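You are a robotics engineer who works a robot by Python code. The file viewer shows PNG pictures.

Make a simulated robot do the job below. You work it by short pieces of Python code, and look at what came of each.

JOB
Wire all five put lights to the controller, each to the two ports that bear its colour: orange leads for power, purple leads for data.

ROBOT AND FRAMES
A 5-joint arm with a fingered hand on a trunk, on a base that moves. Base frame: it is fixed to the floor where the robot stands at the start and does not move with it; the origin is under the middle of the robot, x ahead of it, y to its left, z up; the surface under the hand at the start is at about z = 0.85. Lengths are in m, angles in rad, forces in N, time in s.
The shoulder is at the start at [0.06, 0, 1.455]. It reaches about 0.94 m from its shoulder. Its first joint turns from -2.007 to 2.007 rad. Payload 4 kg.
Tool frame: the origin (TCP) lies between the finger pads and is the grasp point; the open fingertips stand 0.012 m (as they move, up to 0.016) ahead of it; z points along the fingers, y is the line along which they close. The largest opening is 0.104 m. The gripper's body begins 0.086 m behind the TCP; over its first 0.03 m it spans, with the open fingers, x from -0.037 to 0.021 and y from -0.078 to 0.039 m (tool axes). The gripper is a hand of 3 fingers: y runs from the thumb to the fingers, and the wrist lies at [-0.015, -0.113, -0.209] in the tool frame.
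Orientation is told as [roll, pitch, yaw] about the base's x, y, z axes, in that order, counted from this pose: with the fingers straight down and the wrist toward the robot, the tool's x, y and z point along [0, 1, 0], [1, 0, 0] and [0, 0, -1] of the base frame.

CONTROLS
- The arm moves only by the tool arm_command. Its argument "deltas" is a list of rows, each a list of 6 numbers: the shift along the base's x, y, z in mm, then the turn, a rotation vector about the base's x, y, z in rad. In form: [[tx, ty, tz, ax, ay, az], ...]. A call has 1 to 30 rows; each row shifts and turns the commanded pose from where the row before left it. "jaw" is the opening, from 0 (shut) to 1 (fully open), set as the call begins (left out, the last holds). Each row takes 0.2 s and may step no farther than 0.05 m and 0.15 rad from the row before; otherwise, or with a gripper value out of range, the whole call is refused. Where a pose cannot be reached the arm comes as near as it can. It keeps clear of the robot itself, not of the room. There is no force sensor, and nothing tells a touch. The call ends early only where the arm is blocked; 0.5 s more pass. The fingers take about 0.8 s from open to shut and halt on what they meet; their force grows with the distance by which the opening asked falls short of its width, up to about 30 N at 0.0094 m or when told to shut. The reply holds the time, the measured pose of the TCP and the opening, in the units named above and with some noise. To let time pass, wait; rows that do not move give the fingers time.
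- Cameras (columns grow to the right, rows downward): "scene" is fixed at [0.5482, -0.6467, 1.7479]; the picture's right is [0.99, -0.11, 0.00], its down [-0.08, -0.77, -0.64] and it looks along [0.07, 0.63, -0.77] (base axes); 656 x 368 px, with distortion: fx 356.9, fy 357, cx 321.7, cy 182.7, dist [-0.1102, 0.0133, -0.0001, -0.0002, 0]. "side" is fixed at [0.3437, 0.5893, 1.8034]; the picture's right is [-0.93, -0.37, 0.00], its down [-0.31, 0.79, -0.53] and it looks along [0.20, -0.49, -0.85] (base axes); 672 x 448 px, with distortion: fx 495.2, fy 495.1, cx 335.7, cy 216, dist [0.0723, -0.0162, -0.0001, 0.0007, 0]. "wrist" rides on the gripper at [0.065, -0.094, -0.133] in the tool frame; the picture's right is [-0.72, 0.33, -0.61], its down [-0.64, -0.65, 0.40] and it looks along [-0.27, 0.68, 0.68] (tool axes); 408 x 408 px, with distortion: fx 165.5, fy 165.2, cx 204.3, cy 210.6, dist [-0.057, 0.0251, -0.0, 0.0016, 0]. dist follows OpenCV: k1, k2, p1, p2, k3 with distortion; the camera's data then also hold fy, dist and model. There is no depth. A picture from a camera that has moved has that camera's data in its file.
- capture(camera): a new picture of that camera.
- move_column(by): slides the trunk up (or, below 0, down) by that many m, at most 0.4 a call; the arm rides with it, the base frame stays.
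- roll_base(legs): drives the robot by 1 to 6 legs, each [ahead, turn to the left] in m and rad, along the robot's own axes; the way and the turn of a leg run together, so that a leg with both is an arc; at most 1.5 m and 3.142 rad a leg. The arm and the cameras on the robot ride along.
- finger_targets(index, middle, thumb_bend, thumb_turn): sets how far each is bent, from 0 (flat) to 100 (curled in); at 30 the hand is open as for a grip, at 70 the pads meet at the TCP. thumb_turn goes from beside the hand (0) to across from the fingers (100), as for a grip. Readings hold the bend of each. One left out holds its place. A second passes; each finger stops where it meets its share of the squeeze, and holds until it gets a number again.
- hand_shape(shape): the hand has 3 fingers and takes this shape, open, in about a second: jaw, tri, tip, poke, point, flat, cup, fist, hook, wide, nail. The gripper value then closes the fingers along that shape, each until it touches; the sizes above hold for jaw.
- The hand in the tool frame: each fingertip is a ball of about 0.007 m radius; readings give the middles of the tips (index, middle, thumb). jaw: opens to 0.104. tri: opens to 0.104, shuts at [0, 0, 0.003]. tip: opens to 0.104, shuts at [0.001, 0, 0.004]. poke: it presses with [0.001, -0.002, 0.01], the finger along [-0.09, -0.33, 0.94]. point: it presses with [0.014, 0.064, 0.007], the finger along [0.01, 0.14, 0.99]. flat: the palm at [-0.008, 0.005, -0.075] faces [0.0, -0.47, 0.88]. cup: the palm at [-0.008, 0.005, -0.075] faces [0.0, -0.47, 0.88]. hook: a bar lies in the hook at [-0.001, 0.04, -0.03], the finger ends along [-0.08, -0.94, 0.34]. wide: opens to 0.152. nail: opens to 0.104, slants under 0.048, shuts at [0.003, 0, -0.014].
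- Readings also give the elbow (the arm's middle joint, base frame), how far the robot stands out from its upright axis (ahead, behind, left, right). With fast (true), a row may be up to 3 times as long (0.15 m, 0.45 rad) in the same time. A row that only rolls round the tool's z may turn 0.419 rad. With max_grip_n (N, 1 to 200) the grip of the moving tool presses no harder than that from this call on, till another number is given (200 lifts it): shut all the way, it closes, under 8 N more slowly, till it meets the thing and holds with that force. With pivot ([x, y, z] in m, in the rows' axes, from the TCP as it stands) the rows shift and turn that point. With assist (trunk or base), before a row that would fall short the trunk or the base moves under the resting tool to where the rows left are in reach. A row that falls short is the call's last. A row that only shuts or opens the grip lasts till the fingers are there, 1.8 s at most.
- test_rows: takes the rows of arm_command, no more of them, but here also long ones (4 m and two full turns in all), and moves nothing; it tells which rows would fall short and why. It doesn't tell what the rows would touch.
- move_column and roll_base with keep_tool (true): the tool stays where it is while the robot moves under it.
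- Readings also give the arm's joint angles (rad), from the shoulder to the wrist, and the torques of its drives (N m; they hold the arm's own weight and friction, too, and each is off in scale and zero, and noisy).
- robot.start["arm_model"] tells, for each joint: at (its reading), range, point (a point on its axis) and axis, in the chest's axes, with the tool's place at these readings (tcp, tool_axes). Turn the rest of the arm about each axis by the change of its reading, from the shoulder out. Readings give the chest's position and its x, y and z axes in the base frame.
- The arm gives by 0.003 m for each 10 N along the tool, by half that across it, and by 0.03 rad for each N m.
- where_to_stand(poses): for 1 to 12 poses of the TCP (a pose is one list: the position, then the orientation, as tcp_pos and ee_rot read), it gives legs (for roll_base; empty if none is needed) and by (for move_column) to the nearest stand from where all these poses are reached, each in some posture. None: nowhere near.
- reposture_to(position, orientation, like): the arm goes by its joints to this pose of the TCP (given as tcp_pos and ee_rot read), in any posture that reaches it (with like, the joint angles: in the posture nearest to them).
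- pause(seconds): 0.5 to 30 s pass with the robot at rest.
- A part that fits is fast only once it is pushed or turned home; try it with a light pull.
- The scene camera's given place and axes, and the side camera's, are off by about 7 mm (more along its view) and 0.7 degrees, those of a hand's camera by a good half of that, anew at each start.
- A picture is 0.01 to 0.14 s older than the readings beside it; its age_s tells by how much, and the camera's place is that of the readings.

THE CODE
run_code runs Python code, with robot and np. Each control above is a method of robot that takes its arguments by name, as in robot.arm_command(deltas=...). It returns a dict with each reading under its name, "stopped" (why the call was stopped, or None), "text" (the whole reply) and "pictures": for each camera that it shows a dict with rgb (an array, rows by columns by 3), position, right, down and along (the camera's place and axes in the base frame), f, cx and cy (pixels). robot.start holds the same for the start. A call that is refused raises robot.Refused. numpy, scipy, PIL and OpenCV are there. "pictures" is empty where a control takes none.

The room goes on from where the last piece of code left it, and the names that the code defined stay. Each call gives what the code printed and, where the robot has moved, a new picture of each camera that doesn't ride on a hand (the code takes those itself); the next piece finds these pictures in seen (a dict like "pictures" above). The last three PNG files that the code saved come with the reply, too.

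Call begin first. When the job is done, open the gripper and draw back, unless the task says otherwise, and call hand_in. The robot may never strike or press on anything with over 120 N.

Request:
begin()

```text
The code runs in /workdir/runs/start0.
clock: 0.0
tcp_pos: [0.3346, 0.0194, 1.0194]
ee_rot: [0.005, 0.0, 0.004]
gripper_width: 0.1034
shape: jaw
bend: [30.0, 30.0, 30.0, 97.0]
fingertips: [[0.0062, 0.0582, 0.003], [-0.0113, 0.0591, 0.0042], [-0.0003, -0.0591, 0.0025]]
joint angles: [-0.012, 1.201, 0.0, 2.539, 0.0, -1.244, 0.01]
joint torques: [-0.16, -14.69, 0.34, 2.24, 0.15, -0.75, 0.14]
elbow: [0.3907, 0.0077, 1.5426]
trunk travel left (down, up): [-0.968, 0.022]
robot x, y, heading: [-0.0034, -0.0019, -0.002]
stands out: [0.46, 0.286, 0.326, 0.326]
chest position: [0.0002, -0.0001, 1.4539]
chest axes: [[1.0, 0.0, 0.0], [0.0, 1.0, -0.0001], [0.0, 0.0001, 1.0]]
at 0 s; pictures: scene, side
```

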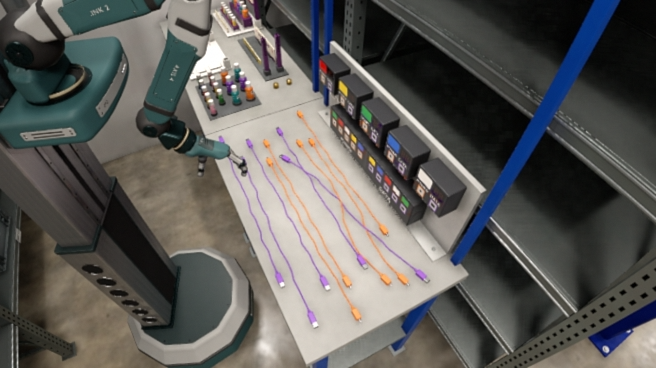

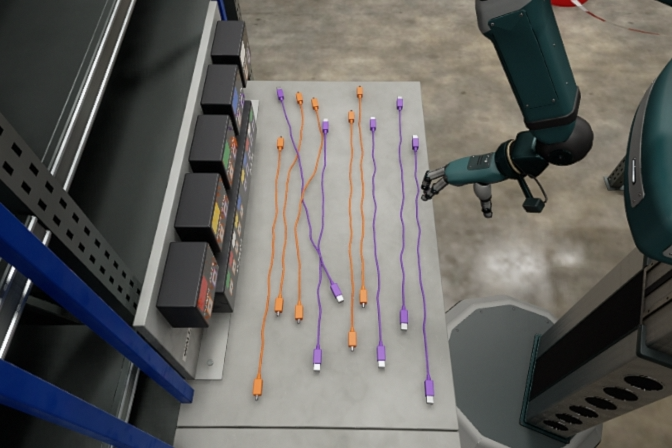

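```python
from PIL import Image
import cv2, json
print(robot.start.keys())
for k,v in robot.start.items():
    if k not in('pictures',): print(k, v)
for k,p in robot.start['pictures'].items():
    print(k,{a:b for a,b in p.items() if a!='rgb'})
def save(img,name,box=None,s=1):
    im=Image.fromarray(np.asarray(img).astype(np.uint8))
    if box: im=im.crop(box)
    im=im.resize((int(im.width*s),int(im.height*s)),Image.LANCZOS)
    im.save(name)
save(robot.start['pictures']['scene']['rgb'],'a.png',(200,30,500,350),4)
save(robot.start['pictures']['side']['rgb'],'b.png',(120,0,480,448),3)
w=robot.capture(camera='wrist')
print(w.keys()); print({a:b for a,b in w['pictures']['wrist'].items() if a!='rgb'})
save(w['pictures']['wrist']['rgb'],'c.png',None,2)
```

```text
dict_keys(['stopped', 'text', 'clock', 'tcp_pos', 'ee_rot', 'gripper_width', 'shape', 'bend', 'fingertips', 'joint angles', 'joint torques', 'elbow', 'trunk travel left (down, up)', 'robot x, y, heading', 'stands out', 'chest position', 'chest axes', 'pictures', 'arm_model'])
stopped None
text clock: 0.0
tcp_pos: [0.3346, 0.0194, 1.0194]
ee_rot: [0.005, 0.0, 0.004]
gripper_width: 0.1034
shape: jaw
bend: [30.0, 30.0, 30.0, 97.0]
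fingertips: [[0.0062, 0.0582, 0.003], [-0.0113, 0.0591, 0.0042], [-0.0003, -0.0591, 0.0025]]
joint angles: [-0.012, 1.201, 0.0, 2.539, 0.0, -1.244, 0.01]
joint torques: [-0.16, -14.69, 0.34, 2.24, 0.15, -0.75, 0.14]
elbow: [0.3907, 0.0077, 1.5426]
trunk travel left (down, up): [-0.968, 0.022]
robot x, y, heading: [-0.0034, -0.0019, -0.002]
stands out: [0.46, 0.286, 0.326, 0.326]
chest position: [0.0002, -0.0001, 1.4539]
chest axes: [[1.0, 0.0, 0.0], [0.0, 1.0, -0.0001], [0.0, 0.0001, 1.0]]
clock 0.0
tcp_pos [0.3346, 0.0194, 1.0194]
ee_rot [0.005, 0.0, 0.004]
gripper_width 0.1034
shape jaw
bend [30.0, 30.0, 30.0, 97.0]
fingertips [[0.0062, 0.0582, 0.003], [-0.0113, 0.0591, 0.0042], [-0.0003, -0.0591, 0.0025]]
joint angles [-0.012, 1.201, 0.0, 2.539, 0.0, -1.244, 0.01]
joint torques [-0.16, -14.69, 0.34, 2.24, 0.15, -0.75, 0.14]
elbow [0.3907, 0.0077, 1.5426]
trunk travel left (down, up) [-0.968, 0.022]
robot x, y, heading [-0.0034, -0.0019, -0.002]
stands out [0.46, 0.286, 0.326, 0.326]
chest position [0.0002, -0.0001, 1.4539]
chest axes [[1.0, 0.0, 0.0], [0.0, 1.0, -0.0001], [0.0, 0.0001, 1.0]]
arm_model {'at': [-0.01222, 1.20166, 0.0, 2.53858, 0.0, -1.24442, 0.01012], 'range': [[-1.95477, 1.95477], [-0.31416, 2.70526], [0.0, 0.0], [0.03491, 2.56563], [0.0, 0.0], [-2.00713, 2.00713], [-3.00197, 3.00197]], 'point': [[0.06, -0.0001, -0.0999], [0.06, -0.0001, 0.0001], [0.1549, 0.001, 0.0368], [0.3899, 0.0039, 0.0877], [0.3568, 0.0035, -0.0271], [0.221, 0.0019, -0.2263], [0.2631, 0.0024, -0.2822]], 'axis': [[0.0, 0.0001, -1.0], [-0.0122, 0.9999, 0.0001], [0.0, 0.0, 0.0], [-0.0122, 0.9999, 0.0001], [0.0, 0.0, 0.0], [-0.0122, 0.9999, 0.0001], [0.6017, 0.0074, -0.7987]], 'slides': [False, False, False, False, False, False, False], 'tcp': [0.3343, 0.0187, -0.4355], 'tool_axes':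 [[-0.0041, 1.0, 0.0062], [1.0, 0.0041, -0.0001], [-0.0001, 0.0062, -1.0]]}
scene {'position': array([ 0.5482, -0.6467,  1.7479]), 'right': array([ 0.9942, -0.1076,  0.    ]), 'down': array([-0.0829, -0.7664, -0.637 ]), 'along': array([ 0.0685,  0.6333, -0.7709]), 'f': 356.9, 'cx': 321.7, 'cy': 182.7, 'fy': 357.0, 'dist': array([-1.102e-01,  1.330e-02, -1.000e-04, -2.000e-04,  0.000e+00]), 'model': 'radial', 'age_s': 0.1}
wrist {'position': array([0.24  , 0.0814, 1.1519]), 'right': array([ 0.3286, -0.7215,  0.6095]), 'down': array([-0.65  , -0.641 , -0.4083]), 'along': array([ 0.6852, -0.262 , -0.6796]), 'f': 165.5, 'cx': 204.3, 'cy': 210.6, 'fy': 165.2, 'dist': array([-0.057 ,  0.0251, -0.    ,  0.0016,  0.    ]), 'model': 'radial', 'age_s': 0.119}
side {'position': array([0.3437, 0.5893, 1.8034]), 'right': array([-0.9294, -0.3692,  0.    ]), 'down': array([-0.3131,  0.7883, -0.5296]), 'along': array([ 0.1955, -0.4922, -0.8482]), 'f': 495.2, 'cx': 335.7, 'cy': 216.0, 'fy': 495.1, 'dist': array([ 0.0723, -0.0162, -0.0001,  0.0007,  0.    ]), 'model': 'radial', 'age_s': 0.119}
dict_keys(['stopped', 'text', 'taken', 'pictures'])
{'position': array([0.24  , 0.0814, 1.1519]), 'right': array([ 0.3286, -0.7215,  0.6095]), 'down': array([-0.65  , -0.641 , -0.4083]), 'along': array([ 0.6852, -0.262 , -0.6796]), 'f': 165.5, 'cx': 204.3, 'cy': 210.6, 'fy': 165.2, 'dist': array([-0.057 ,  0.0251, -0.    ,  0.0016,  0.    ]), 'model': 'radial', 'age_s': 0.119}
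at 0 s; pictures: a.png, b.png, c.png
```

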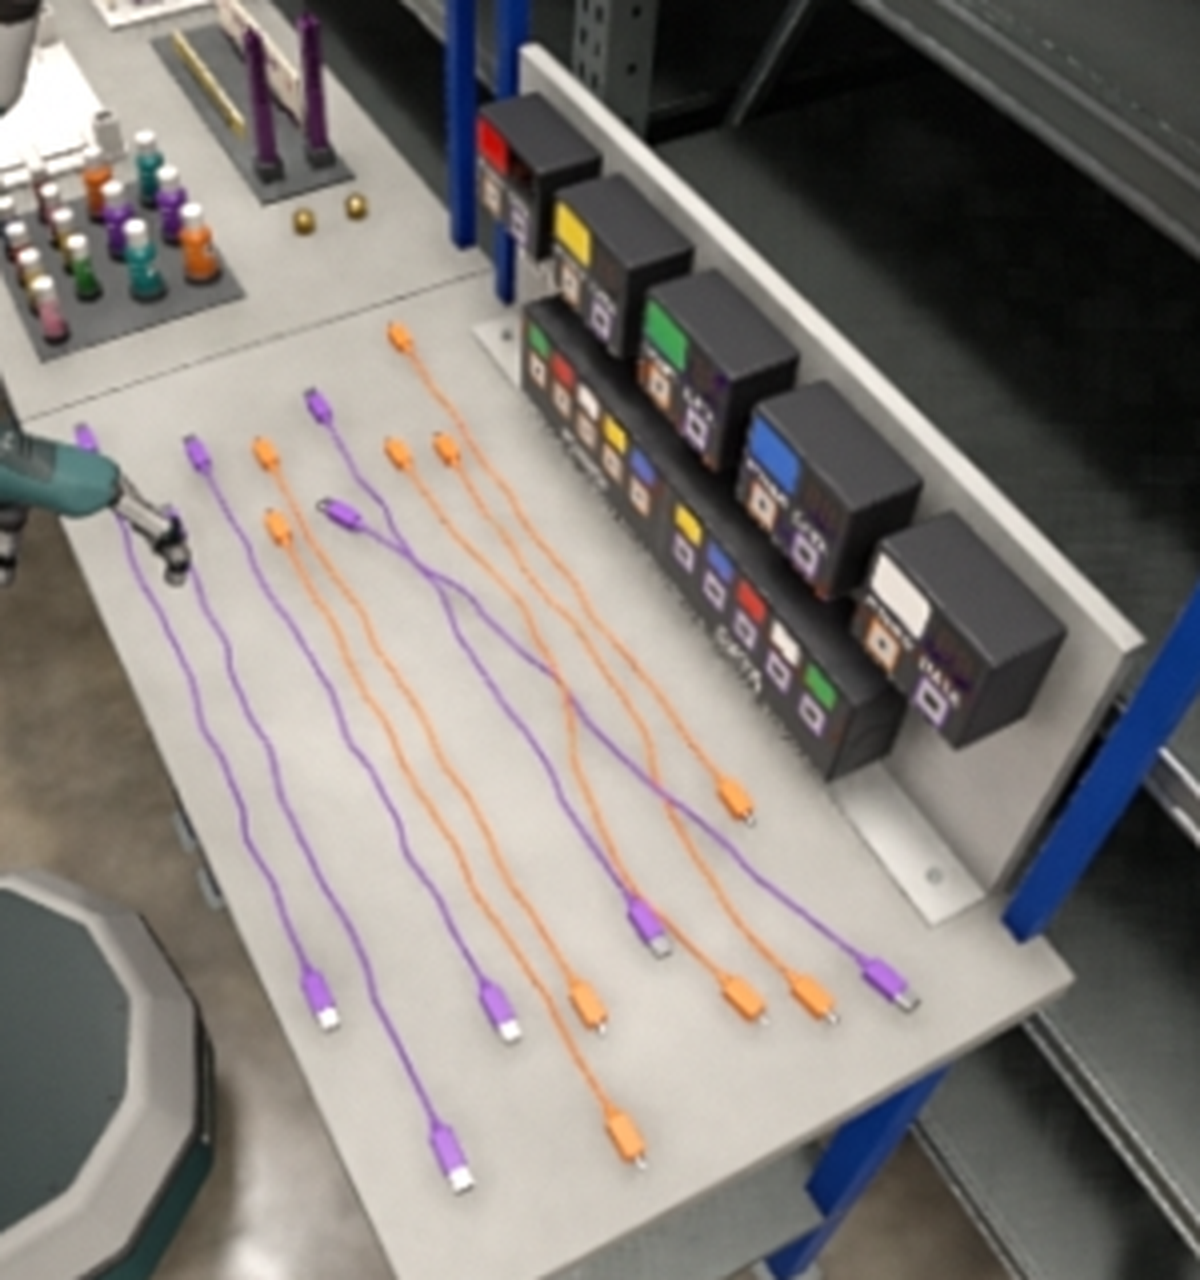

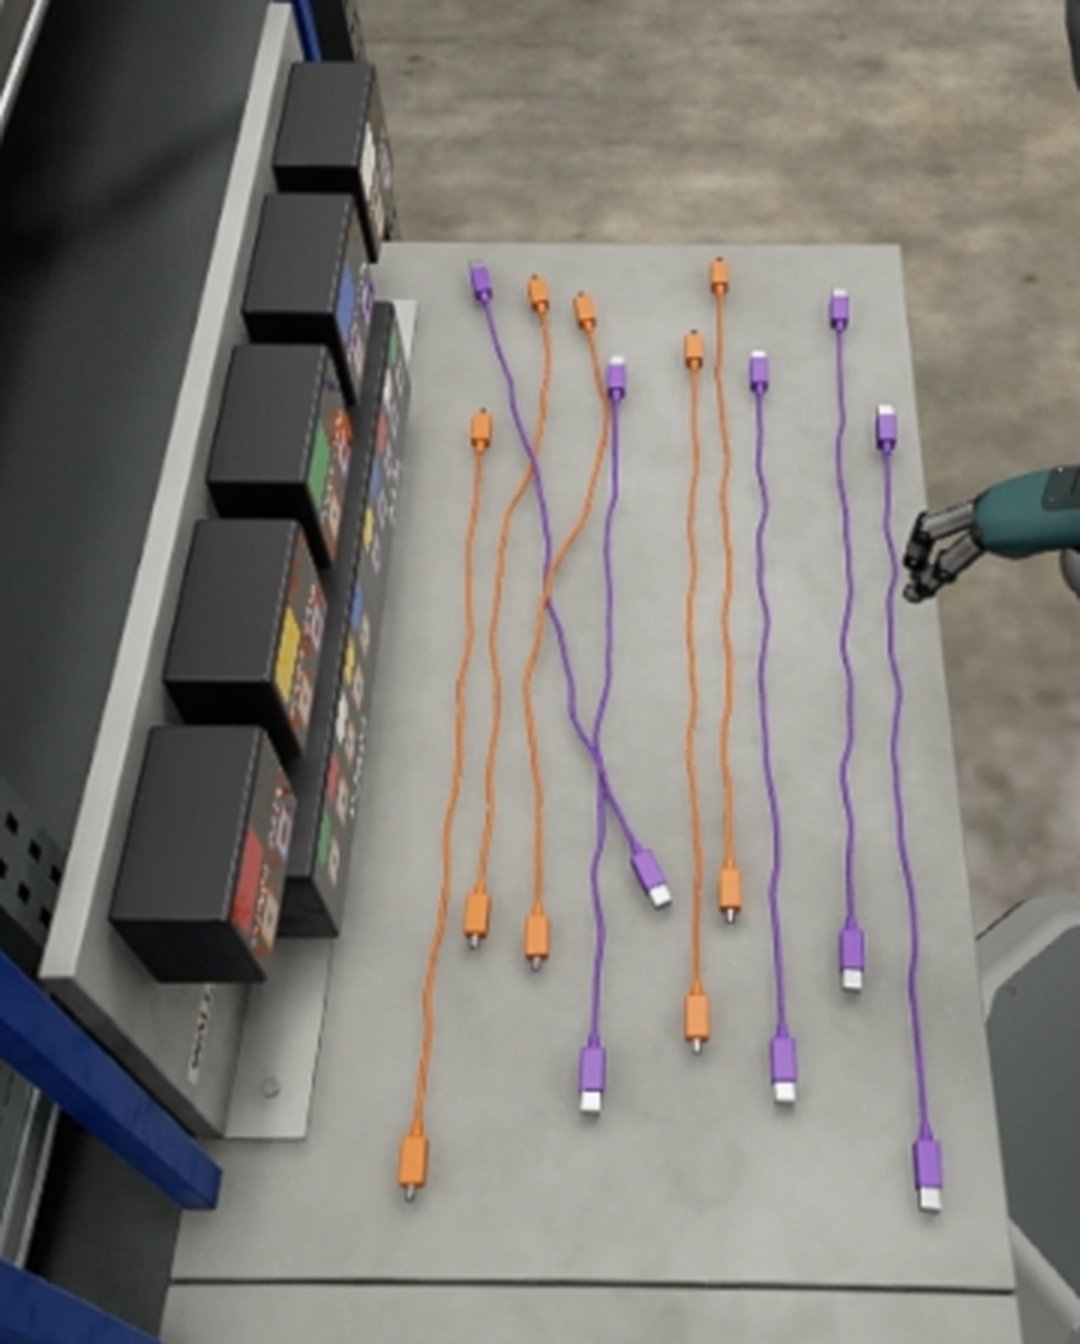

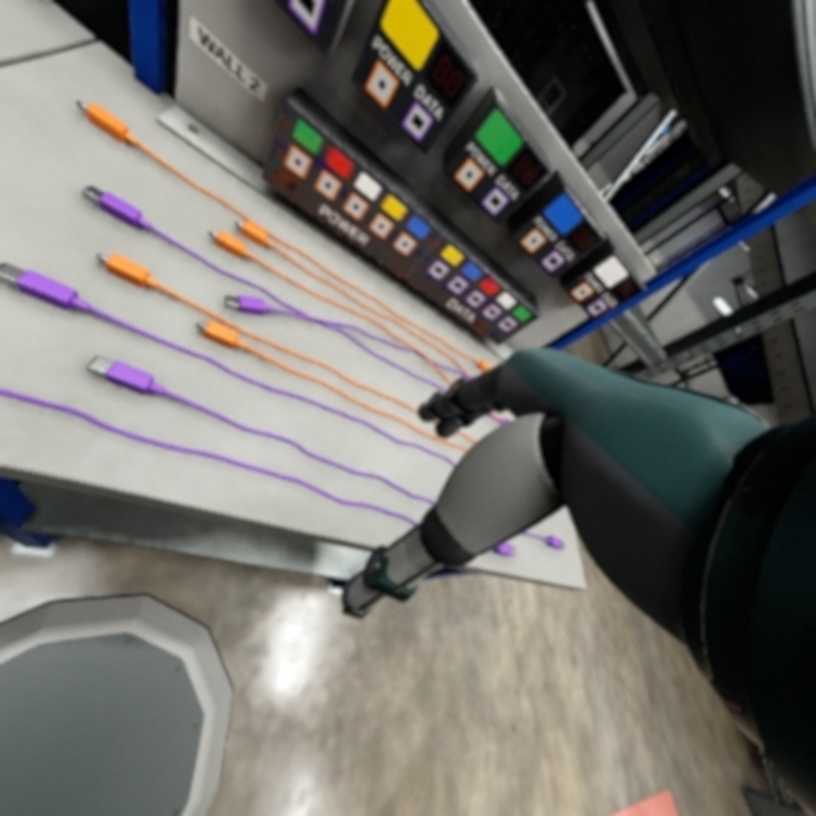

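```python
import time, os
print(os.listdir('.'))
from scipy.spatial.transform import Rotation as Ro
from scipy.optimize import least_squares
np.set_printoptions(precision=4,suppress=True,linewidth=160)
def camR(c): return np.array([c['right'],c['down'],c['along']])
def Kmat(c): return np.array([[c['f'],0,c['cx']],[0,c['fy'],c['cy']],[0,0,1.]])
def proj(c,P):
    P=np.atleast_2d(np.asarray(P,float))
    X=(P-c['position'])@camR(c).T
    x=X[:,0]/X[:,2]; y=X[:,1]/X[:,2]; k1,k2,p1,p2,k3=c['dist']; r2=x*x+y*y
    d=1+k1*r2+k2*r2**2+k3*r2**3
    xd=x*d+2*p1*x*y+p2*(r2+2*x*x); yd=y*d+p1*(r2+2*y*y)+2*p2*x*y
    return np.stack([c['f']*xd+c['cx'],c['fy']*yd+c['cy']],1)
def ray(c,uv):
    uv=np.asarray(uv,float).reshape(-1,1,2)
    n=cv2.undistortPointsIter(uv,Kmat(c),np.asarray(c['dist'],float),None,None,(3,100,1e-9)).reshape(-1,2)
    d=np.c_[n,np.ones(len(n))]@camR(c); return d/np.linalg.norm(d,axis=1,keepdims=True)
def onz(c,uv,z):
    d=ray(c,uv); t=(z-c['position'][2])/d[:,2]; return c['position']+d*t[:,None]
def tri(obs):
    A=np.zeros((3,3));b=np.zeros(3)
    for c,uv in obs:
        d=ray(c,uv)[0]; M=np.eye(3)-np.outer(d,d); A+=M; b+=M@c['position']
    P=np.linalg.solve(A,b)
    return P,[np.round(proj(c,P)[0]-uv,1) for c,uv in obs]
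S0=robot.start['pictures']['scene']; D0=robot.start['pictures']['side']; W0=robot.start['pictures']['wrist']
sa=lambda x,y:np.array([200+x/4-.5,30+y/4-.5]); sb=lambda x,y:np.array([120+x/3-.5,y/3-.5])
pairs={'tablecornerFR':((1073,978),None),'o1L':((400,337),(413,1162)),'o1R':((735,797),(481,430)),'p10R':((318,992),(886,428)),'p9R':((450,1153),(840,310)),'p8L':((196,453),(783,1058)),
'pXR':((884,978),(481,282)),'plateR':((935,923),(417,300)),'plateL':((472,328),(305,1137)),'redtopL':((478,110),(228,922)),'whitetopR':((988,673),(372,64)),'boardL':((520,48),(42,975)),'boardR':((1140,645),(272,3))}
for k,(a,b) in pairs.items():
    if b: print(k,*tri([(S0,sa(*a)),(D0,sb(*b))]))
print(onz(D0,[sb(900,245),sb(1012,1288),sb(172,1280)],0.85))
print(onz(S0,[sa(1073,978),sa(25,418),[308,364]],0.85))
```

```text
['now.json', '.link', '.new', 'a.png', '.mark', 'c.png', '.shown', 'printed.txt', 'pics', 'b.png']
o1L [0.5698 0.4384 0.8543] [array([-2.4,  0.8]), array([-5. , -1.5])]
o1R [ 0.78   -0.1102  0.8545] [array([-2.8,  1.1]), array([-3.3, -1.4])]
p10R [ 0.4689 -0.231   0.8569] [array([-3.5,  0.8]), array([-3.8, -0.7])]
p9R [ 0.5464 -0.3477  0.8538] [array([-3.9,  1.1]), array([-3.7, -0.8])]
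p8L [0.3775 0.2958 0.8584] [array([-2.5,  0.4]), array([-4.6, -1. ])]
pXR [ 0.8509 -0.2641  0.8553] [array([-2.9,  1.2]), array([-2.9, -1.4])]
plateR [ 0.8976 -0.2271  0.8516] [array([-3.3,  1.4]), array([-3.4, -1.8])]
plateL [0.6406 0.4485 0.8501] [array([-2.4,  0.9]), array([-5.2, -1.6])]
redtopL [0.6457 0.4102 1.1114] [array([-2.4,  1.1]), array([-5.6, -2. ])]
whitetopR [ 0.8758 -0.2007  1.1117] [array([-1.9,  1. ]), array([-2. , -1.3])]
boardL [0.694  0.4694 1.1358] [array([-0.5,  0.3]), array([-1.3, -0.4])]
boardR [ 0.9559 -0.2083  1.1344] [array([-2.4,  1.4]), array([-2.4, -1.9])]
[[ 0.5115 -0.4483  0.85  ]
 [ 0.201   0.3691  0.85  ]
 [ 0.663   0.5473  0.85  ]]
[[ 0.9929 -0.2766  0.85  ]
 [ 0.2227  0.3721  0.85  ]
 [ 0.5367 -0.4544  0.85  ]]
at 0 s; pictures: none, as the robot has not moved
```

```python
AM=robot.start['arm_model']
R0=np.array([[0,1,0],[1,0,0],[0,0,-1.]]).T
def rot_of(e): return Ro.from_euler('xyz',e).as_matrix()@R0
def eul_of(R): return Ro.from_matrix(R@R0.T).as_euler('xyz')
JI=[0,1,3,5,6]
Q0=np.array(AM['at'])[JI]; QP=np.array(AM['point'])[JI]; QA=np.array(AM['axis'])[JI]; QA/=np.linalg.norm(QA,axis=1,keepdims=True)
QR=np.array(AM['range'])[JI]
T0=np.array(AM['tcp']); RT0=Ro.from_matrix(np.array(AM['tool_axes']).T).as_matrix()
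def rod(a,t):
    K=np.array([[0,-a[2],a[1]],[a[2],0,-a[0]],[-a[1],a[0],0]]); return np.eye(3)+np.sin(t)*K+(1-np.cos(t))*K@K
def fkc(q,pts=False):
    R=np.eye(3);p=np.zeros(3);P=[]
    for i in range(5):
        P.append(R@QP[i]+p)
        Ri=rod(QA[i],q[i]-Q0[i]); p=p+R@(QP[i]-Ri@QP[i]); R=R@Ri
    if pts: return R@T0+p,R@RT0,np.array(P)
    return R@T0+p,R@RT0
print('roll axis in tool',RT0.T@QA[4],'wrist',RT0.T@(QP[3]-T0),RT0.T@(QP[4]-T0))
log=[]
for b in [0,15,30,45,55,62,70]:
    r=robot.finger_targets(index=b,middle=b,thumb_bend=b,thumb_turn=97)
    print(b,r['bend'],r['fingertips'],r['gripper_width'])
r=robot.finger_targets(thumb_bend=20)
for b in [78,85,92,100]:
    r=robot.finger_targets(index=b,middle=b)
    print(b,r['bend'],r['fingertips'])
r=robot.finger_targets(index=10,middle=10)
for tt in [100,75,50,25,0]:
  for b in [0,30,50,70,85,100]:
    r=robot.finger_targets(thumb_bend=b,thumb_turn=tt)
    print(tt,b,r['bend'],r['fingertips'][2]); log.append((r['bend'],r['fingertips']))
r=robot.hand_shape(shape='jaw'); print(r['text'])
```

```text
roll axis in tool [-0.      0.6018  0.7987] wrist [-0.015  -0.1134 -0.2093] [-0.0151 -0.0713 -0.1534]
0 [7.0, 2.0, 5.0, 94.0] [[0.0104, 0.0893, -0.016], [-0.011, 0.1039, -0.0175], [0.0064, -0.079, -0.0067]] 0.1532
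15 [16.0, 14.0, 21.0, 94.0] [[0.0097, 0.0798, -0.0078], [-0.0105, 0.0865, -0.0031], [0.0046, -0.0726, -0.0025]] 0.136
30 [31.0, 30.0, 29.0, 95.0] [[0.0065, 0.0586, 0.0035], [-0.0115, 0.0588, 0.0046], [0.0053, -0.0597, 0.0015]] 0.1034
45 [44.0, 45.0, 45.0, 97.0] [[0.0062, 0.0408, 0.0038], [-0.0108, 0.0397, 0.004], [0.0044, -0.0404, 0.0031]] 0.0665
55 [55.0, 54.0, 54.0, 98.0] [[0.0059, 0.0264, 0.0045], [-0.0112, 0.0269, 0.004], [0.0038, -0.0282, 0.0028]] 0.0394
62 [62.0, 62.0, 60.0, 99.0] [[0.0057, 0.0182, 0.0042], [-0.0109, 0.0176, 0.0039], [0.0044, -0.0194, 0.003]] 0.0221
70 [69.0, 70.0, 70.0, 100.0] [[0.0058, 0.0069, 0.0047], [-0.0108, 0.0079, 0.0034], [0.0044, -0.0094, 0.0028]] 0.0011
78 [77.0, 78.0, 21.0, 94.0] [[0.0051, -0.0088, -0.0079], [-0.0099, -0.0075, -0.0121], [0.0051, -0.0677, -0.0023]]
85 [84.0, 85.0, 27.0, 96.0] [[0.0045, -0.0161, -0.0245], [-0.0093, -0.0139, -0.0279], [0.0051, -0.0677, -0.0023]]
92 [92.0, 92.0, 27.0, 96.0] [[0.0039, -0.0149, -0.0409], [-0.0093, -0.0133, -0.0436], [0.0051, -0.0677, -0.0023]]
100 [100.0, 100.0, 27.0, 96.0] [[0.0058, -0.006, -0.0576], [-0.0097, -0.0069, -0.0578], [0.0051, -0.0677, -0.0023]]
100 0 [42.0, 29.0, 0.0, 100.0] [0.0015, -0.0783, -0.0069]
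100 30 [23.0, 13.0, 34.0, 98.0] [0.0003, -0.0601, 0.0003]
100 50 [9.0, 10.0, 33.0, 100.0] [-0.0006, -0.0489, 0.0028]
100 70 [9.0, 10.0, 81.0, 100.0] [-0.0027, -0.0197, 0.0062]
100 85 [9.0, 10.0, 90.0, 92.0] [0.0042, 0.0095, -0.0028]
100 100 [9.0, 10.0, 100.0, 53.0] [0.0233, 0.028, -0.0214]
75 0 [9.0, 10.0, 8.0, 68.0] [0.0471, -0.0661, -0.009]
75 30 [9.0, 10.0, 30.0, 74.0] [0.0386, -0.062, -0.0043]
75 50 [9.0, 10.0, 33.0, 86.0] [0.0368, -0.05, -0.0015]
75 70 [9.0, 10.0, 80.0, 80.0] [0.0315, -0.0233, 0.0022]
75 85 [9.0, 10.0, 84.0, 59.0] [0.0304, 0.0057, -0.0046]
75 100 [9.0, 10.0, 100.0, 21.0] [0.0288, 0.0356, -0.0382]
50 0 [9.0, 10.0, 20.0, 35.0] [0.0779, -0.0586, -0.0298]
50 30 [9.0, 10.0, 31.0, 50.0] [0.0712, -0.0562, -0.0212]
50 50 [9.0, 10.0, 32.0, 60.0] [0.0708, -0.0427, -0.0191]
50 70 [9.0, 10.0, 77.0, 40.0] [0.0603, -0.01, -0.0115]
50 85 [9.0, 10.0, 97.0, 25.0] [0.0515, 0.0184, -0.0214]
50 100 [9.0, 10.0, 100.0, 30.0] [0.036, 0.0376, -0.0393]
25 0 [9.0, 10.0, 9.0, 27.0] [0.0963, -0.0524, -0.053]
25 30 [9.0, 10.0, 29.0, 25.0] [0.0954, -0.045, -0.0457]
25 50 [9.0, 10.0, 46.0, 24.0] [0.0891, -0.021, -0.0417]
25 70 [9.0, 10.0, 73.0, 25.0] [0.0803, 0.0026, -0.0342]
25 85 [9.0, 10.0, 87.0, 25.0] [0.061, 0.0261, -0.0356]
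25 100 [9.0, 10.0, 100.0, 24.0] [0.0357, 0.0408, -0.0449]
0 0 [9.0, 10.0, 16.0, 3.0] [0.1084, -0.0378, -0.0855]
0 30 [9.0, 10.0, 34.0, 3.0] [0.1081, -0.0291, -0.0803]
0 50 [9.0, 10.0, 40.0, 9.0] [0.0999, -0.0044, -0.076]
0 70 [9.0, 10.0, 33.0, 11.0] [0.0949, 0.0147, -0.0654]
0 85 [9.0, 10.0, 87.0, 16.0] [0.0777, 0.0312, -0.057]
0 100 [9.0, 10.0, 100.0, 21.0] [0.0395, 0.0417, -0.0503]
clock: 49.4
tcp_pos: [0.3345, 0.0195, 1.0193]
ee_rot: [0.005, 0.0, 0.006]
gripper_width: 0.0985
shape: jaw
bend: [30.0, 30.0, 34.0, 95.0]
fingertips: [[0.0055, 0.0587, 0.0034], [-0.0112, 0.0594, 0.0047], [0.0045, -0.0555, 0.0031]]
joint angles: [-0.012, 1.203, 0.0, 2.539, 0.0, -1.244, 0.01]
joint torques: [-0.22, -14.52, 0.11, 2.41, 0.01, -0.68, 0.16]
elbow: [0.3907, 0.0077, 1.5426]
trunk travel left (down, up): [-0.968, 0.022]
robot x, y, heading: [-0.0034, -0.0019, -0.002]
stands out: [0.46, 0.286, 0.326, 0.326]
chest position: [0.0003, -0.0001, 1.4539]
chest axes: [[1.0, 0.0, 0.0], [0.0, 1.0, -0.0001], [0.0, 0.0001, 1.0]]
at 49 s; pictures: scene, side
```

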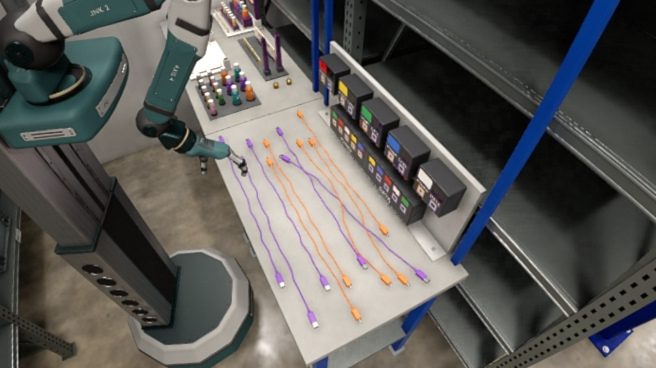

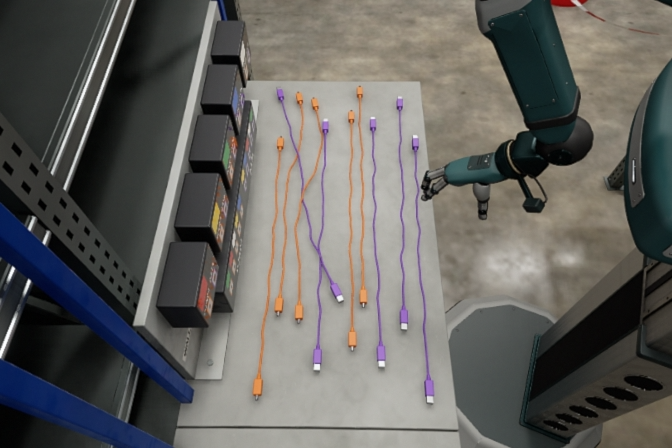

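```python
ANG=np.radians(20.6)
def setframe(a):
    global ANG,N,U,Z,B
    ANG=a; N=np.array([np.cos(a),np.sin(a),0]); U=np.array([-np.sin(a),np.cos(a),0]); Z=np.array([0,0,1.]); B=np.array([N,U,Z])
setframe(ANG)
def nuz(P): return np.asarray(P)@B.T
def xyz(p): return np.asarray(p)@B
ST={'r':r}
def upd(r):
    if 'tcp_pos' in r: ST['r']=r
    if r.get('stopped'): print('STOPPED:',r['stopped'])
    return r
def cur():
    r=ST['r']; return np.array(r['tcp_pos']),rot_of(r['ee_rot'])
def curq(): return np.array(ST['r']['joint angles'])[JI]
def chest():
    r=ST['r']; return np.array(r['chest position']),np.array(r['chest axes']).T
def fk(q,C=None):
    c,A=C or chest(); p,R=fkc(q); return c+A@p,A@R
def rv(R): return Ro.from_matrix(R).as_rotvec()
def ik(p,R,q0=None,C=None,wr=0.1):
    q0=curq() if q0 is None else q0; C=C or chest()
    def f(q):
        pp,RR=fk(q,C); return np.r_[pp-p,wr*rv(RR@R.T)]
    s=least_squares(f,np.clip(q0,QR[:,0]+1e-3,QR[:,1]-1e-3),bounds=(QR[:,0],QR[:,1]),xtol=1e-9)
    e=f(s.x); return s.x,np.linalg.norm(e[:3]),np.linalg.norm(e[3:])/wr
def rows_q(qa,qb,step=0.03,rstep=0.1):
    n=1
    while True:
        P=[fk(qa+(qb-qa)*i/n) for i in range(n+1)]
        rows=[np.r_[(P[i+1][0]-P[i][0])*1000,rv(P[i+1][1]@P[i][1].T)] for i in range(n)]
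        if max(np.linalg.norm(x[:3]) for x in rows)<=step*1000 and max(np.linalg.norm(x[3:]) for x in rows)<=rstep: return rows,P
        n+=1
def send(rows,**k):
    rows=[[float(v) for v in x] for x in rows]
    for i in range(0,len(rows),30):
        r=upd(robot.arm_command(deltas=rows[i:i+30],**k))
        if r['stopped']: break
    return r
CAMP=np.array([0.065,-0.094,-0.133]); CAML=np.array([-0.27,0.68,0.68]);CAML/=np.linalg.norm(CAML)
def ik_look(cpos,target,roll=0,q0=None):
    q0=curq() if q0 is None else q0
    d=target-cpos; d/=np.linalg.norm(d)
    def f(q):
        p,R=fk(q); return np.r_[p+R@CAMP-cpos,0.1*(R@CAML-d),0.1*(q[4]-roll)]
    s=least_squares(f,np.clip(q0,QR[:,0]+1e-3,QR[:,1]-1e-3),bounds=(QR[:,0],QR[:,1])); return s.x
q=ik_look(xyz([0.47,-0.03,1.08]),xyz([0.77,-0.1,0.96]),0)
print(q); rows,P=rows_q(curq(),q)
print([nuz(p[0]).round(3) for p in P])
print(robot.test_rows(deltas=[list(map(float,x)) for x in rows])['text'])
```

```text
[-0.1616  1.3193  1.86   -1.0824 -0.0547]
[array([ 0.319, -0.1  ,  1.018]), array([ 0.346, -0.105,  1.01 ]), array([ 0.373, -0.11 ,  1.003]), array([ 0.4  , -0.113,  0.997]), array([ 0.428, -0.116,  0.993]), array([ 0.456, -0.118,  0.99 ]), array([ 0.484, -0.12 ,  0.989]), array([ 0.512, -0.12 ,  0.989]), array([ 0.54, -0.12,  0.99]), array([ 0.568, -0.118,  0.993]), array([ 0.596, -0.116,  0.997])]
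every row is in reach
fingertips at the last pose, as now bent (base frame): [[0.651, 0.118, 1.018], [0.656, 0.102, 1.018], [0.55, 0.096, 0.974]]
at 49 s; pictures: scene, side
```

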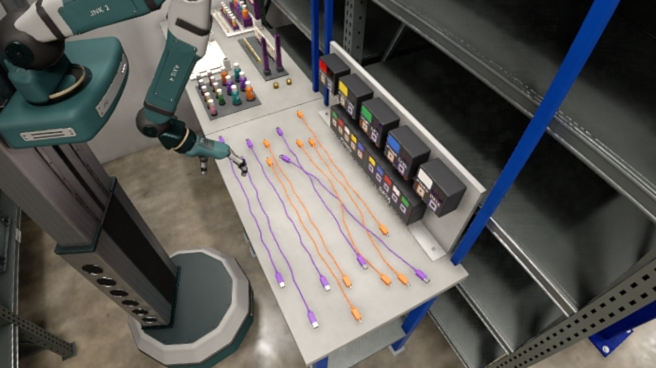

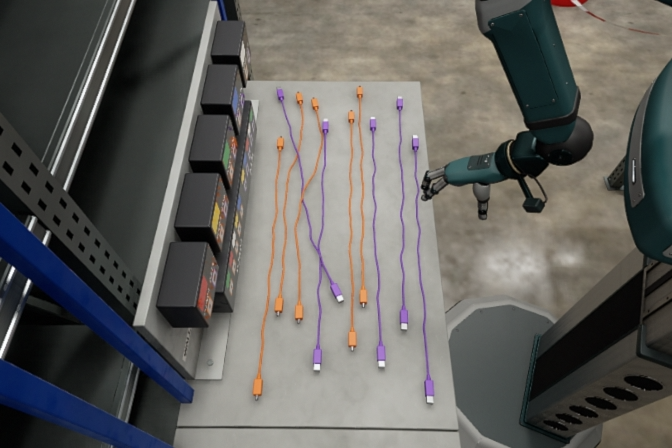

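```python
r=send(rows,jaw=0.2); print(r['text']); print(P[-1][0],eul_of(P[-1][1]),q)
VIEWS=[]
def wshot(n=1,keep=True,tag=''):
    ims=[]
    for i in range(n):
        w=robot.capture(camera='wrist')['pictures']['wrist']; ims.append(w['rgb'].astype(np.float32))
    w=dict(w); w['rgb']=np.mean(ims,0); w['r']={k:v for k,v in ST['r'].items() if k!='pictures'}; w['tag']=tag
    if keep: VIEWS.append(w)
    return w
def upright(w,target,half,px=900,up=None):
    # virtual pinhole view from the camera's place, looking at target
    d=np.asarray(target)-w['position']; L=np.linalg.norm(d); d/=L
    rt=np.cross(d,Z if up is None else up); rt/=np.linalg.norm(rt); dn=np.cross(d,rt)
    g=np.linspace(-half,half,px); X,Y=np.meshgrid(g,g)
    uv=proj(w,target+X.reshape(-1,1)*rt+Y.reshape(-1,1)*dn).reshape(px,px,2).astype(np.float32)
    return np.clip(cv2.remap(np.asarray(w['rgb'],np.float32),uv[...,0],uv[...,1],cv2.INTER_CUBIC),0,255)
w=wshot(4)
save(w['rgb'],'a.png',None,2.5); save(upright(w,xyz([0.77,-0.1,0.99]),0.3,1100),'b.png')
```

```text
clock: 51.9
tcp_pos: [0.5971, 0.1014, 0.9985]
ee_rot: [-0.053, -0.398, 0.214]
gripper_width: 0.0203
shape: jaw
bend: [62.0, 63.0, 63.0, 100.0]
fingertips: [[0.0065, 0.0183, 0.0042], [-0.0107, 0.0171, 0.0041], [-0.0003, -0.0177, 0.0032]]
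joint angles: [-0.162, 1.318, 0.0, 1.862, 0.0, -1.082, -0.058]
joint torques: [-0.04, -19.71, 0.24, -1.11, 0.14, -1.11, 0.06]
elbow: [0.394, 0.0511, 1.5041]
joints allow a turn about the tool's z of: [0.0, 0.0]
trunk travel left (down, up): [-0.968, 0.022]
robot x, y, heading: [-0.0034, -0.0019, -0.002]
stands out: [0.642, 0.286, 0.326, 0.326]
chest position: [0.0003, -0.0, 1.4539]
chest axes: [[1.0, 0.0, -0.0001], [0.0, 1.0, -0.0002], [0.0001, 0.0002, 1.0]]
[0.5984 0.1008 0.997 ] [-0.0513 -0.3977  0.209 ] [-0.1616  1.3193  1.86   -1.0824 -0.0547]
at 52 s; pictures: scene, side, a.png, b.png
```

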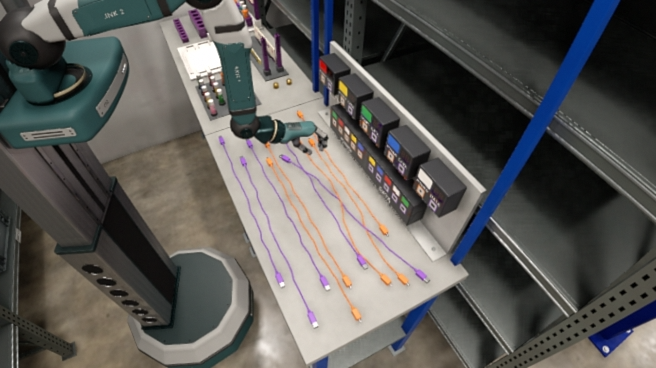

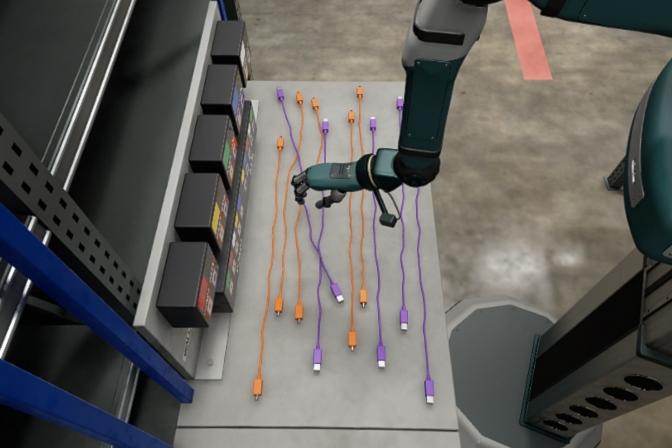

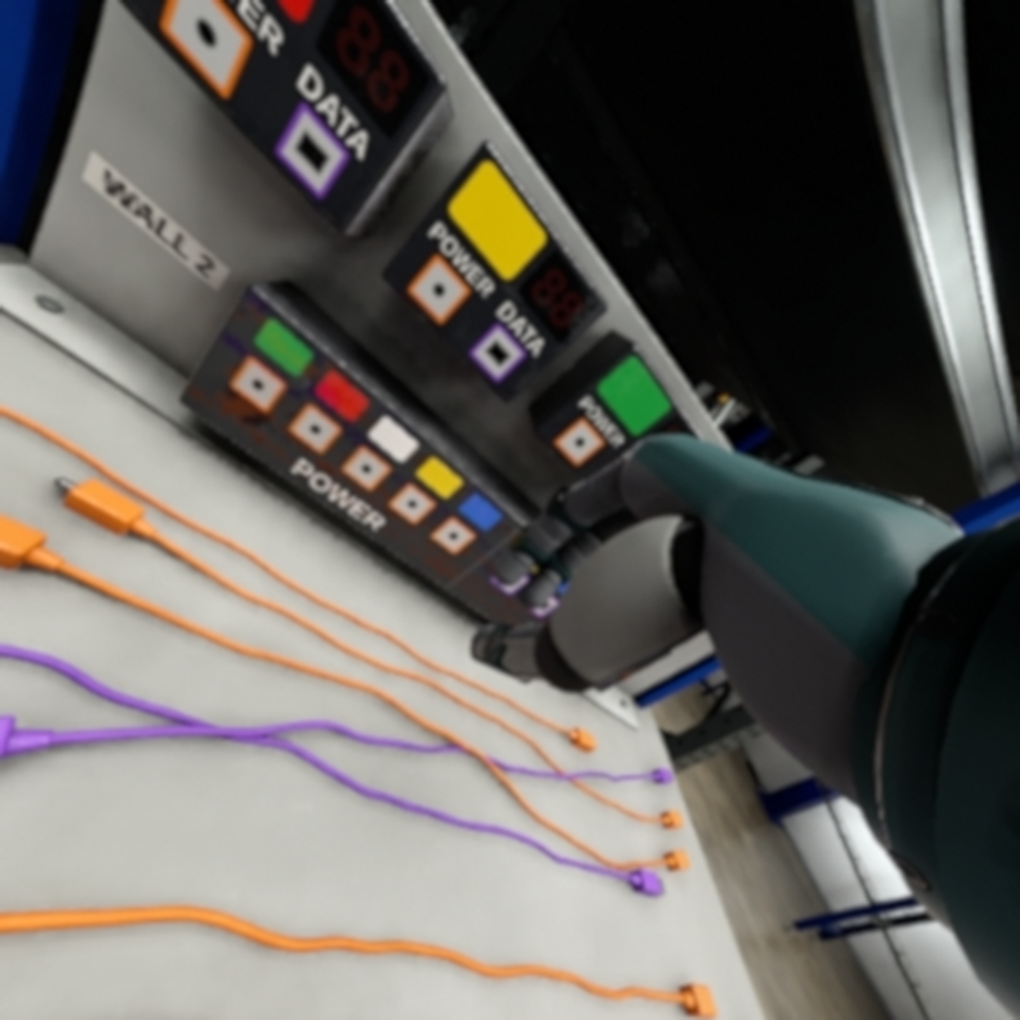

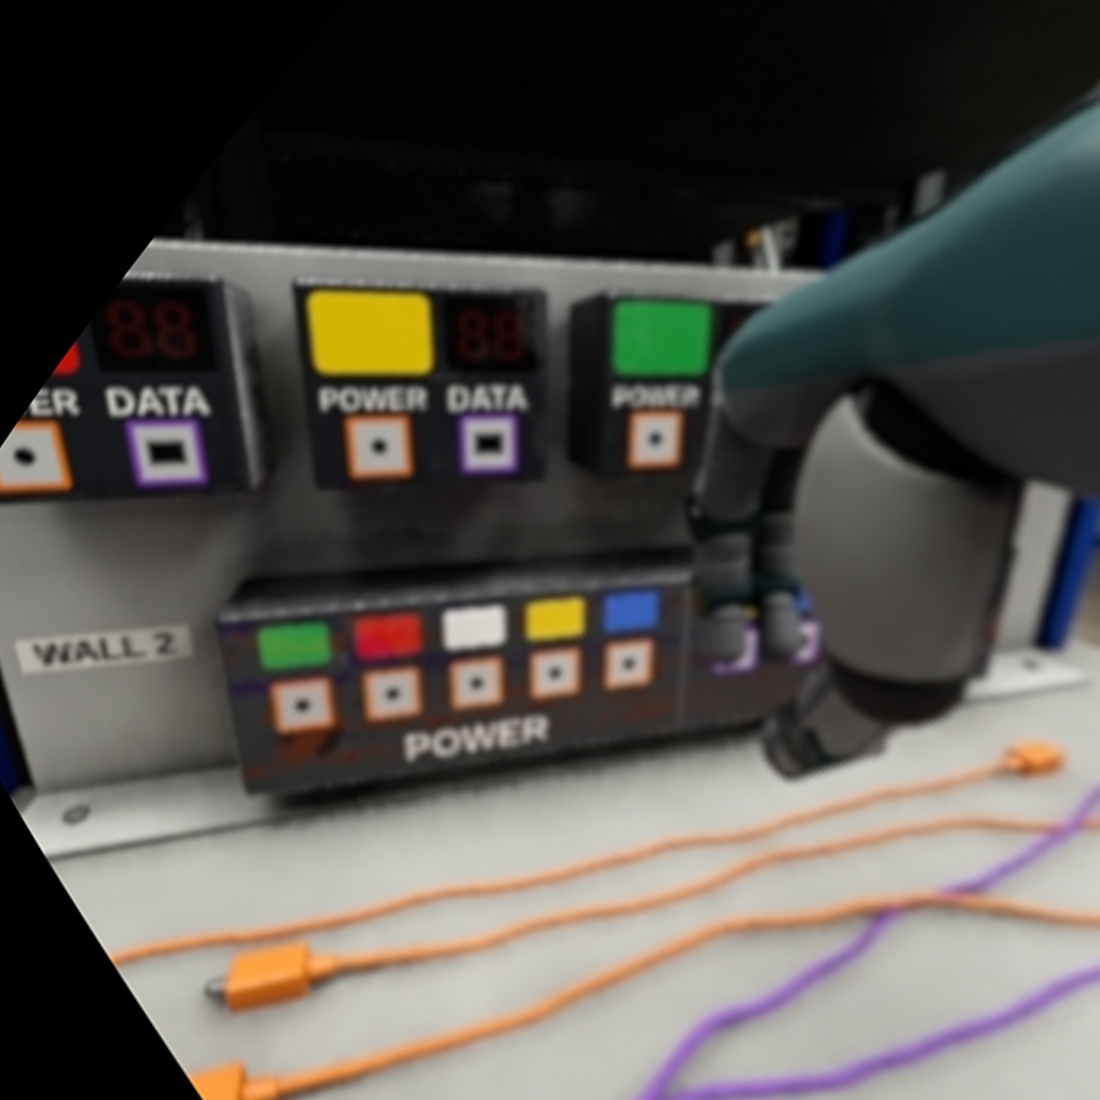

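```python
# coarse body model: spheres in the tool frame (centre, radius)
BODY=[([-0.015,-0.113,-0.209],0.05),([-0.015,-0.085,-0.17],0.048),([-0.015,-0.06,-0.14],0.042),([-0.008,-0.03,-0.11],0.032),([-0.005,-0.005,-0.09],0.028),([-0.003,0.02,-0.07],0.026),
      ([0.065,-0.094,-0.133],0.028),([0.003,-0.04,-0.07],0.022)]
BOXES={'table':([0.325,-0.60,0.5],[0.83,1.2,0.85]),'lights':([0.745,-0.505,1.01],[0.82,0.165,1.115]),'ctrl':([0.76,-0.43,0.85],[0.82,0.085,0.975]),'board':([0.81,-0.54,0.85],[0.83,0.2,1.14]),
       'postL':([0.77,0.2,0.85],[0.86,0.3,2.2]),'postR':([0.78,-0.62,0.85],[0.86,-0.54,2.2])}
def boxd(p,b):
    lo,hi=np.array(b[0]),np.array(b[1]); d=np.maximum(lo-p,p-hi)
    return np.linalg.norm(np.maximum(d,0))+min(d.max(),0)
def clear(p,R,tips=None,body=BODY):
    tips=ST['r']['fingertips'] if tips is None else tips
    S=list(body)+[(t,0.008) for t in tips]
    best=(9,None)
    for i,(c,rad) in enumerate(S):
        w=nuz(p+R@np.array(c))
        for k,b in BOXES.items():
            d=boxd(w,b)-rad
            if d<best[0]: best=(round(d,4),k,i)
    return best
def goq(q,margin=0.03,**k):
    rows,P=rows_q(curq(),q)
    c=min(clear(*x) for x in P[1:])
    if c[0]<margin: print('too close',c); return None
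    return send(rows,**k)
for i in range(3):
    r=send([[0]*6]); print(r['tcp_pos'],r['ee_rot'],r['joint angles'],r['chest position'], fk(curq())[0])
plan=[([0.53,0.02,1.06],[0.77,0.0,0.98],0),([0.53,0.08,1.06],[0.77,0.06,1.0],0.5),([0.52,-0.1,1.06],[0.77,-0.2,0.98],0),([0.53,-0.2,1.06],[0.77,-0.3,0.98],0),([0.52,-0.27,1.08],[0.77,-0.4,0.98],0.4),
      ([0.52,-0.27,1.1],[0.77,-0.4,0.98],1.2),([0.52,-0.27,1.1],[0.77,-0.4,0.98],2.0),([0.50,-0.15,1.12],[0.77,-0.2,0.98],1.4),([0.50,0.0,1.12],[0.77,0,0.98],0.8),([0.50,0.0,1.08],[0.77,0,0.98],-0.7)]
for c,t,ro in plan:
    q=ik_look(xyz(c),xyz(t),ro); p,R=fk(q); print(q,nuz(p),nuz(p+R@CAMP),clear(p,R))
```

```text
[0.5968, 0.1013, 0.9987] [-0.053, -0.398, 0.214] [-0.162, 1.318, 0.0, 1.864, 0.0, -1.084, -0.056] [0.0003, -0.0, 1.4539] [0.5971 0.1009 0.9971]
[0.5966, 0.1012, 0.9987] [-0.054, -0.398, 0.213] [-0.162, 1.318, 0.0, 1.864, 0.0, -1.086, -0.056] [0.0002, -0.0001, 1.4539] [0.5974 0.1008 0.9976]
[0.5967, 0.1013, 0.9987] [-0.054, -0.398, 0.213] [-0.162, 1.318, 0.0, 1.864, 0.0, -1.086, -0.056] [0.0003, -0.0, 1.4539] [0.5974 0.1009 0.9975]
[-0.2919  1.4094  1.6102 -0.9734 -0.0558] [ 0.6697 -0.0498  0.9843] [0.5303 0.025  1.06  ] (np.float64(0.0528), 'lights', 8)
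[-0.4022  1.5748  1.4889 -1.2619  0.5073] [0.6823 0.0358 0.9877] [0.5298 0.0837 1.06  ] (np.float64(0.0392), 'lights', 8)
[-0.0331  1.411   1.631  -1.0296 -0.0475] [ 0.6391 -0.2045  0.9887] [ 0.5214 -0.0958  1.06  ] (np.float64(0.0801), 'lights', 8)
[ 0.141   1.4316  1.4969 -0.896  -0.0821] [ 0.6299 -0.3213  0.9878] [ 0.5332 -0.1941  1.06  ] (np.float64(0.0894), 'lights', 8)
[ 0.2809  1.4943  1.4373 -0.9944  0.3926] [ 0.6034 -0.3947  0.9942] [ 0.5248 -0.2636  1.08  ] (np.float64(0.1183), 'lights', 8)
[ 0.2194  1.6655  1.2779 -1.2     1.3016] [ 0.641  -0.3579  1.009 ] [ 0.5228 -0.2657  1.1   ] (np.float64(0.0883), 'lights', 8)
[ 0.1211  1.7448  1.1649 -1.2429  2.0041] [ 0.6736 -0.3141  1.0277] [ 0.5201 -0.2699  1.1   ] (np.float64(0.0553), 'lights', 9)
[-0.0146  1.5813  1.5673 -1.3705  1.5201] [ 0.6397 -0.1925  1.0227] [ 0.5019 -0.1448  1.12  ] (np.float64(0.0866), 'lights', 8)
[-0.2556  1.4381  1.7663 -1.2806  0.8771] [ 0.6305 -0.0442  1.0138] [0.5008 0.0073 1.12  ] (np.float64(0.0893), 'lights', 8)
[-0.3301  1.2421  1.7266 -0.7545 -0.7589] [ 0.6534 -0.0523  1.0152] [0.5001 0.0028 1.08  ] (np.float64(0.0634), 'lights', 9)
at 53 s; pictures: scene, side
```

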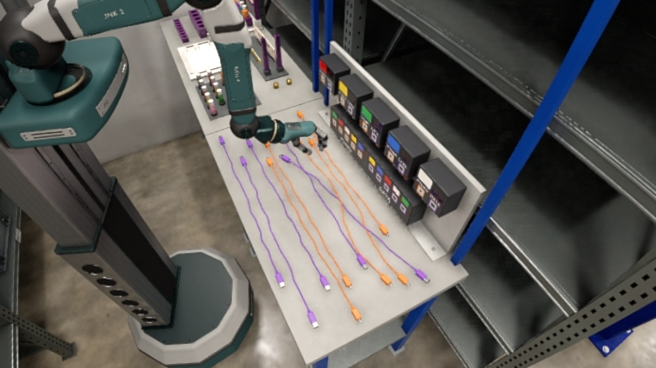

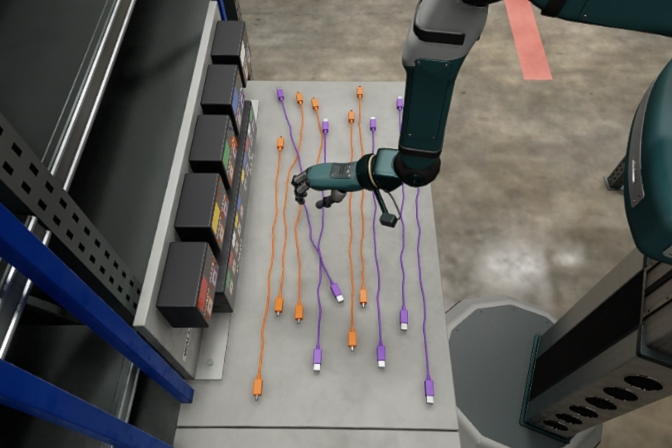

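```python
def settle(): return upd(robot.pause(seconds=0.5))
for c,t,ro in plan:
    q=ik_look(xyz(c),xyz(t),ro)
    r=goq(q)
    if r is None: continue
    r=settle(); w=wshot(3)
    p,R=fk(curq()); print(curq()-q, (cur()[0]-p)*1000, rv(cur()[1]@R.T), r['chest position'])
def onplane(w,n,u0,u1,z0,z1,res=0.001):
    us=np.arange(u0,u1,-res); zs=np.arange(z1,z0,-res); X,Y=np.meshgrid(us,zs)
    P=xyz(np.c_[np.full(X.size,n),X.ravel(),Y.ravel()])
    uv=proj(w,P); dep=(P-w['position'])@w['along']; uv[dep<0.4*np.linalg.norm(P-w['position'],axis=1)]=-50
    uv=uv.reshape(X.shape+(2,)).astype(np.float32)
    return np.clip(cv2.remap(np.asarray(w['rgb'],np.float32),uv[...,0],uv[...,1],cv2.INTER_CUBIC),0,255)
ims=[onplane(w,0.76,0.2,-0.55,0.85,1.13) for w in VIEWS[1:]]
save(np.vstack([np.hstack(ims[i:i+2]) for i in range(0,len(ims)-1,2)]),'a.png')
```

```text
[ 0.0009  0.0046 -0.0102  0.0014  0.0018] [-0.8768  1.8146  0.4679] [ 0.0013 -0.      0.0027] [0.0003, -0.0001, 1.4539]
[-0.0007 -0.0019  0.0023 -0.0002  0.0027] [ 0.3326 -0.04    1.1347] [-0.0008  0.002   0.0002] [0.0003, -0.0, 1.4539]
[ 0.0021 -0.003   0.006   0.0016 -0.0085] [1.3271 1.4942 0.7733] [0.0007 0.0004 0.0011] [0.0003, -0.0, 1.4539]
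[-0.003  -0.0006  0.0021 -0.001   0.0051] [-1.1054  0.3475  0.9074] [-0.0009 -0.0005 -0.0021] [0.0003, 0.0001, 1.4539]
[ 0.      0.0026 -0.0042 -0.0007 -0.0036] [0.4636 0.8584 2.1364] [-0.0002 -0.0022 -0.0007] [0.0003, -0.0001, 1.4539]
[ 0.0007 -0.0035  0.0011  0.0061  0.0024] [-0.9068  0.1823  1.2913] [0.0001 0.0017 0.0027] [0.0003, -0.0001, 1.4539]
[-0.001  -0.0009  0.001  -0.0001  0.0009] [ 0.3981 -0.5766  0.2192] [ 0.0004  0.0008 -0.0007] [0.0003, -0.0002, 1.4539]
[ 0.001   0.0016 -0.0013 -0.0016 -0.002 ] [-0.0888  0.4626  1.8218] [-0.0011 -0.0006  0.0008] [0.0003, -0.0001, 1.4539]
[ 0.0007  0.0019 -0.0002 -0.0025 -0.001 ] [0.2659 0.3816 0.8141] [-0.0006 -0.0012  0.0014] [0.0003, -0.0001, 1.4539]
[-0.0018 -0.0011 -0.0005  0.0044  0.0028] [ 1.0152 -0.5125  0.4621] [-0.0012 -0.0005  0.0017] [0.0003, -0.0, 1.4539]
at 78 s; pictures: scene, side, a.png
```

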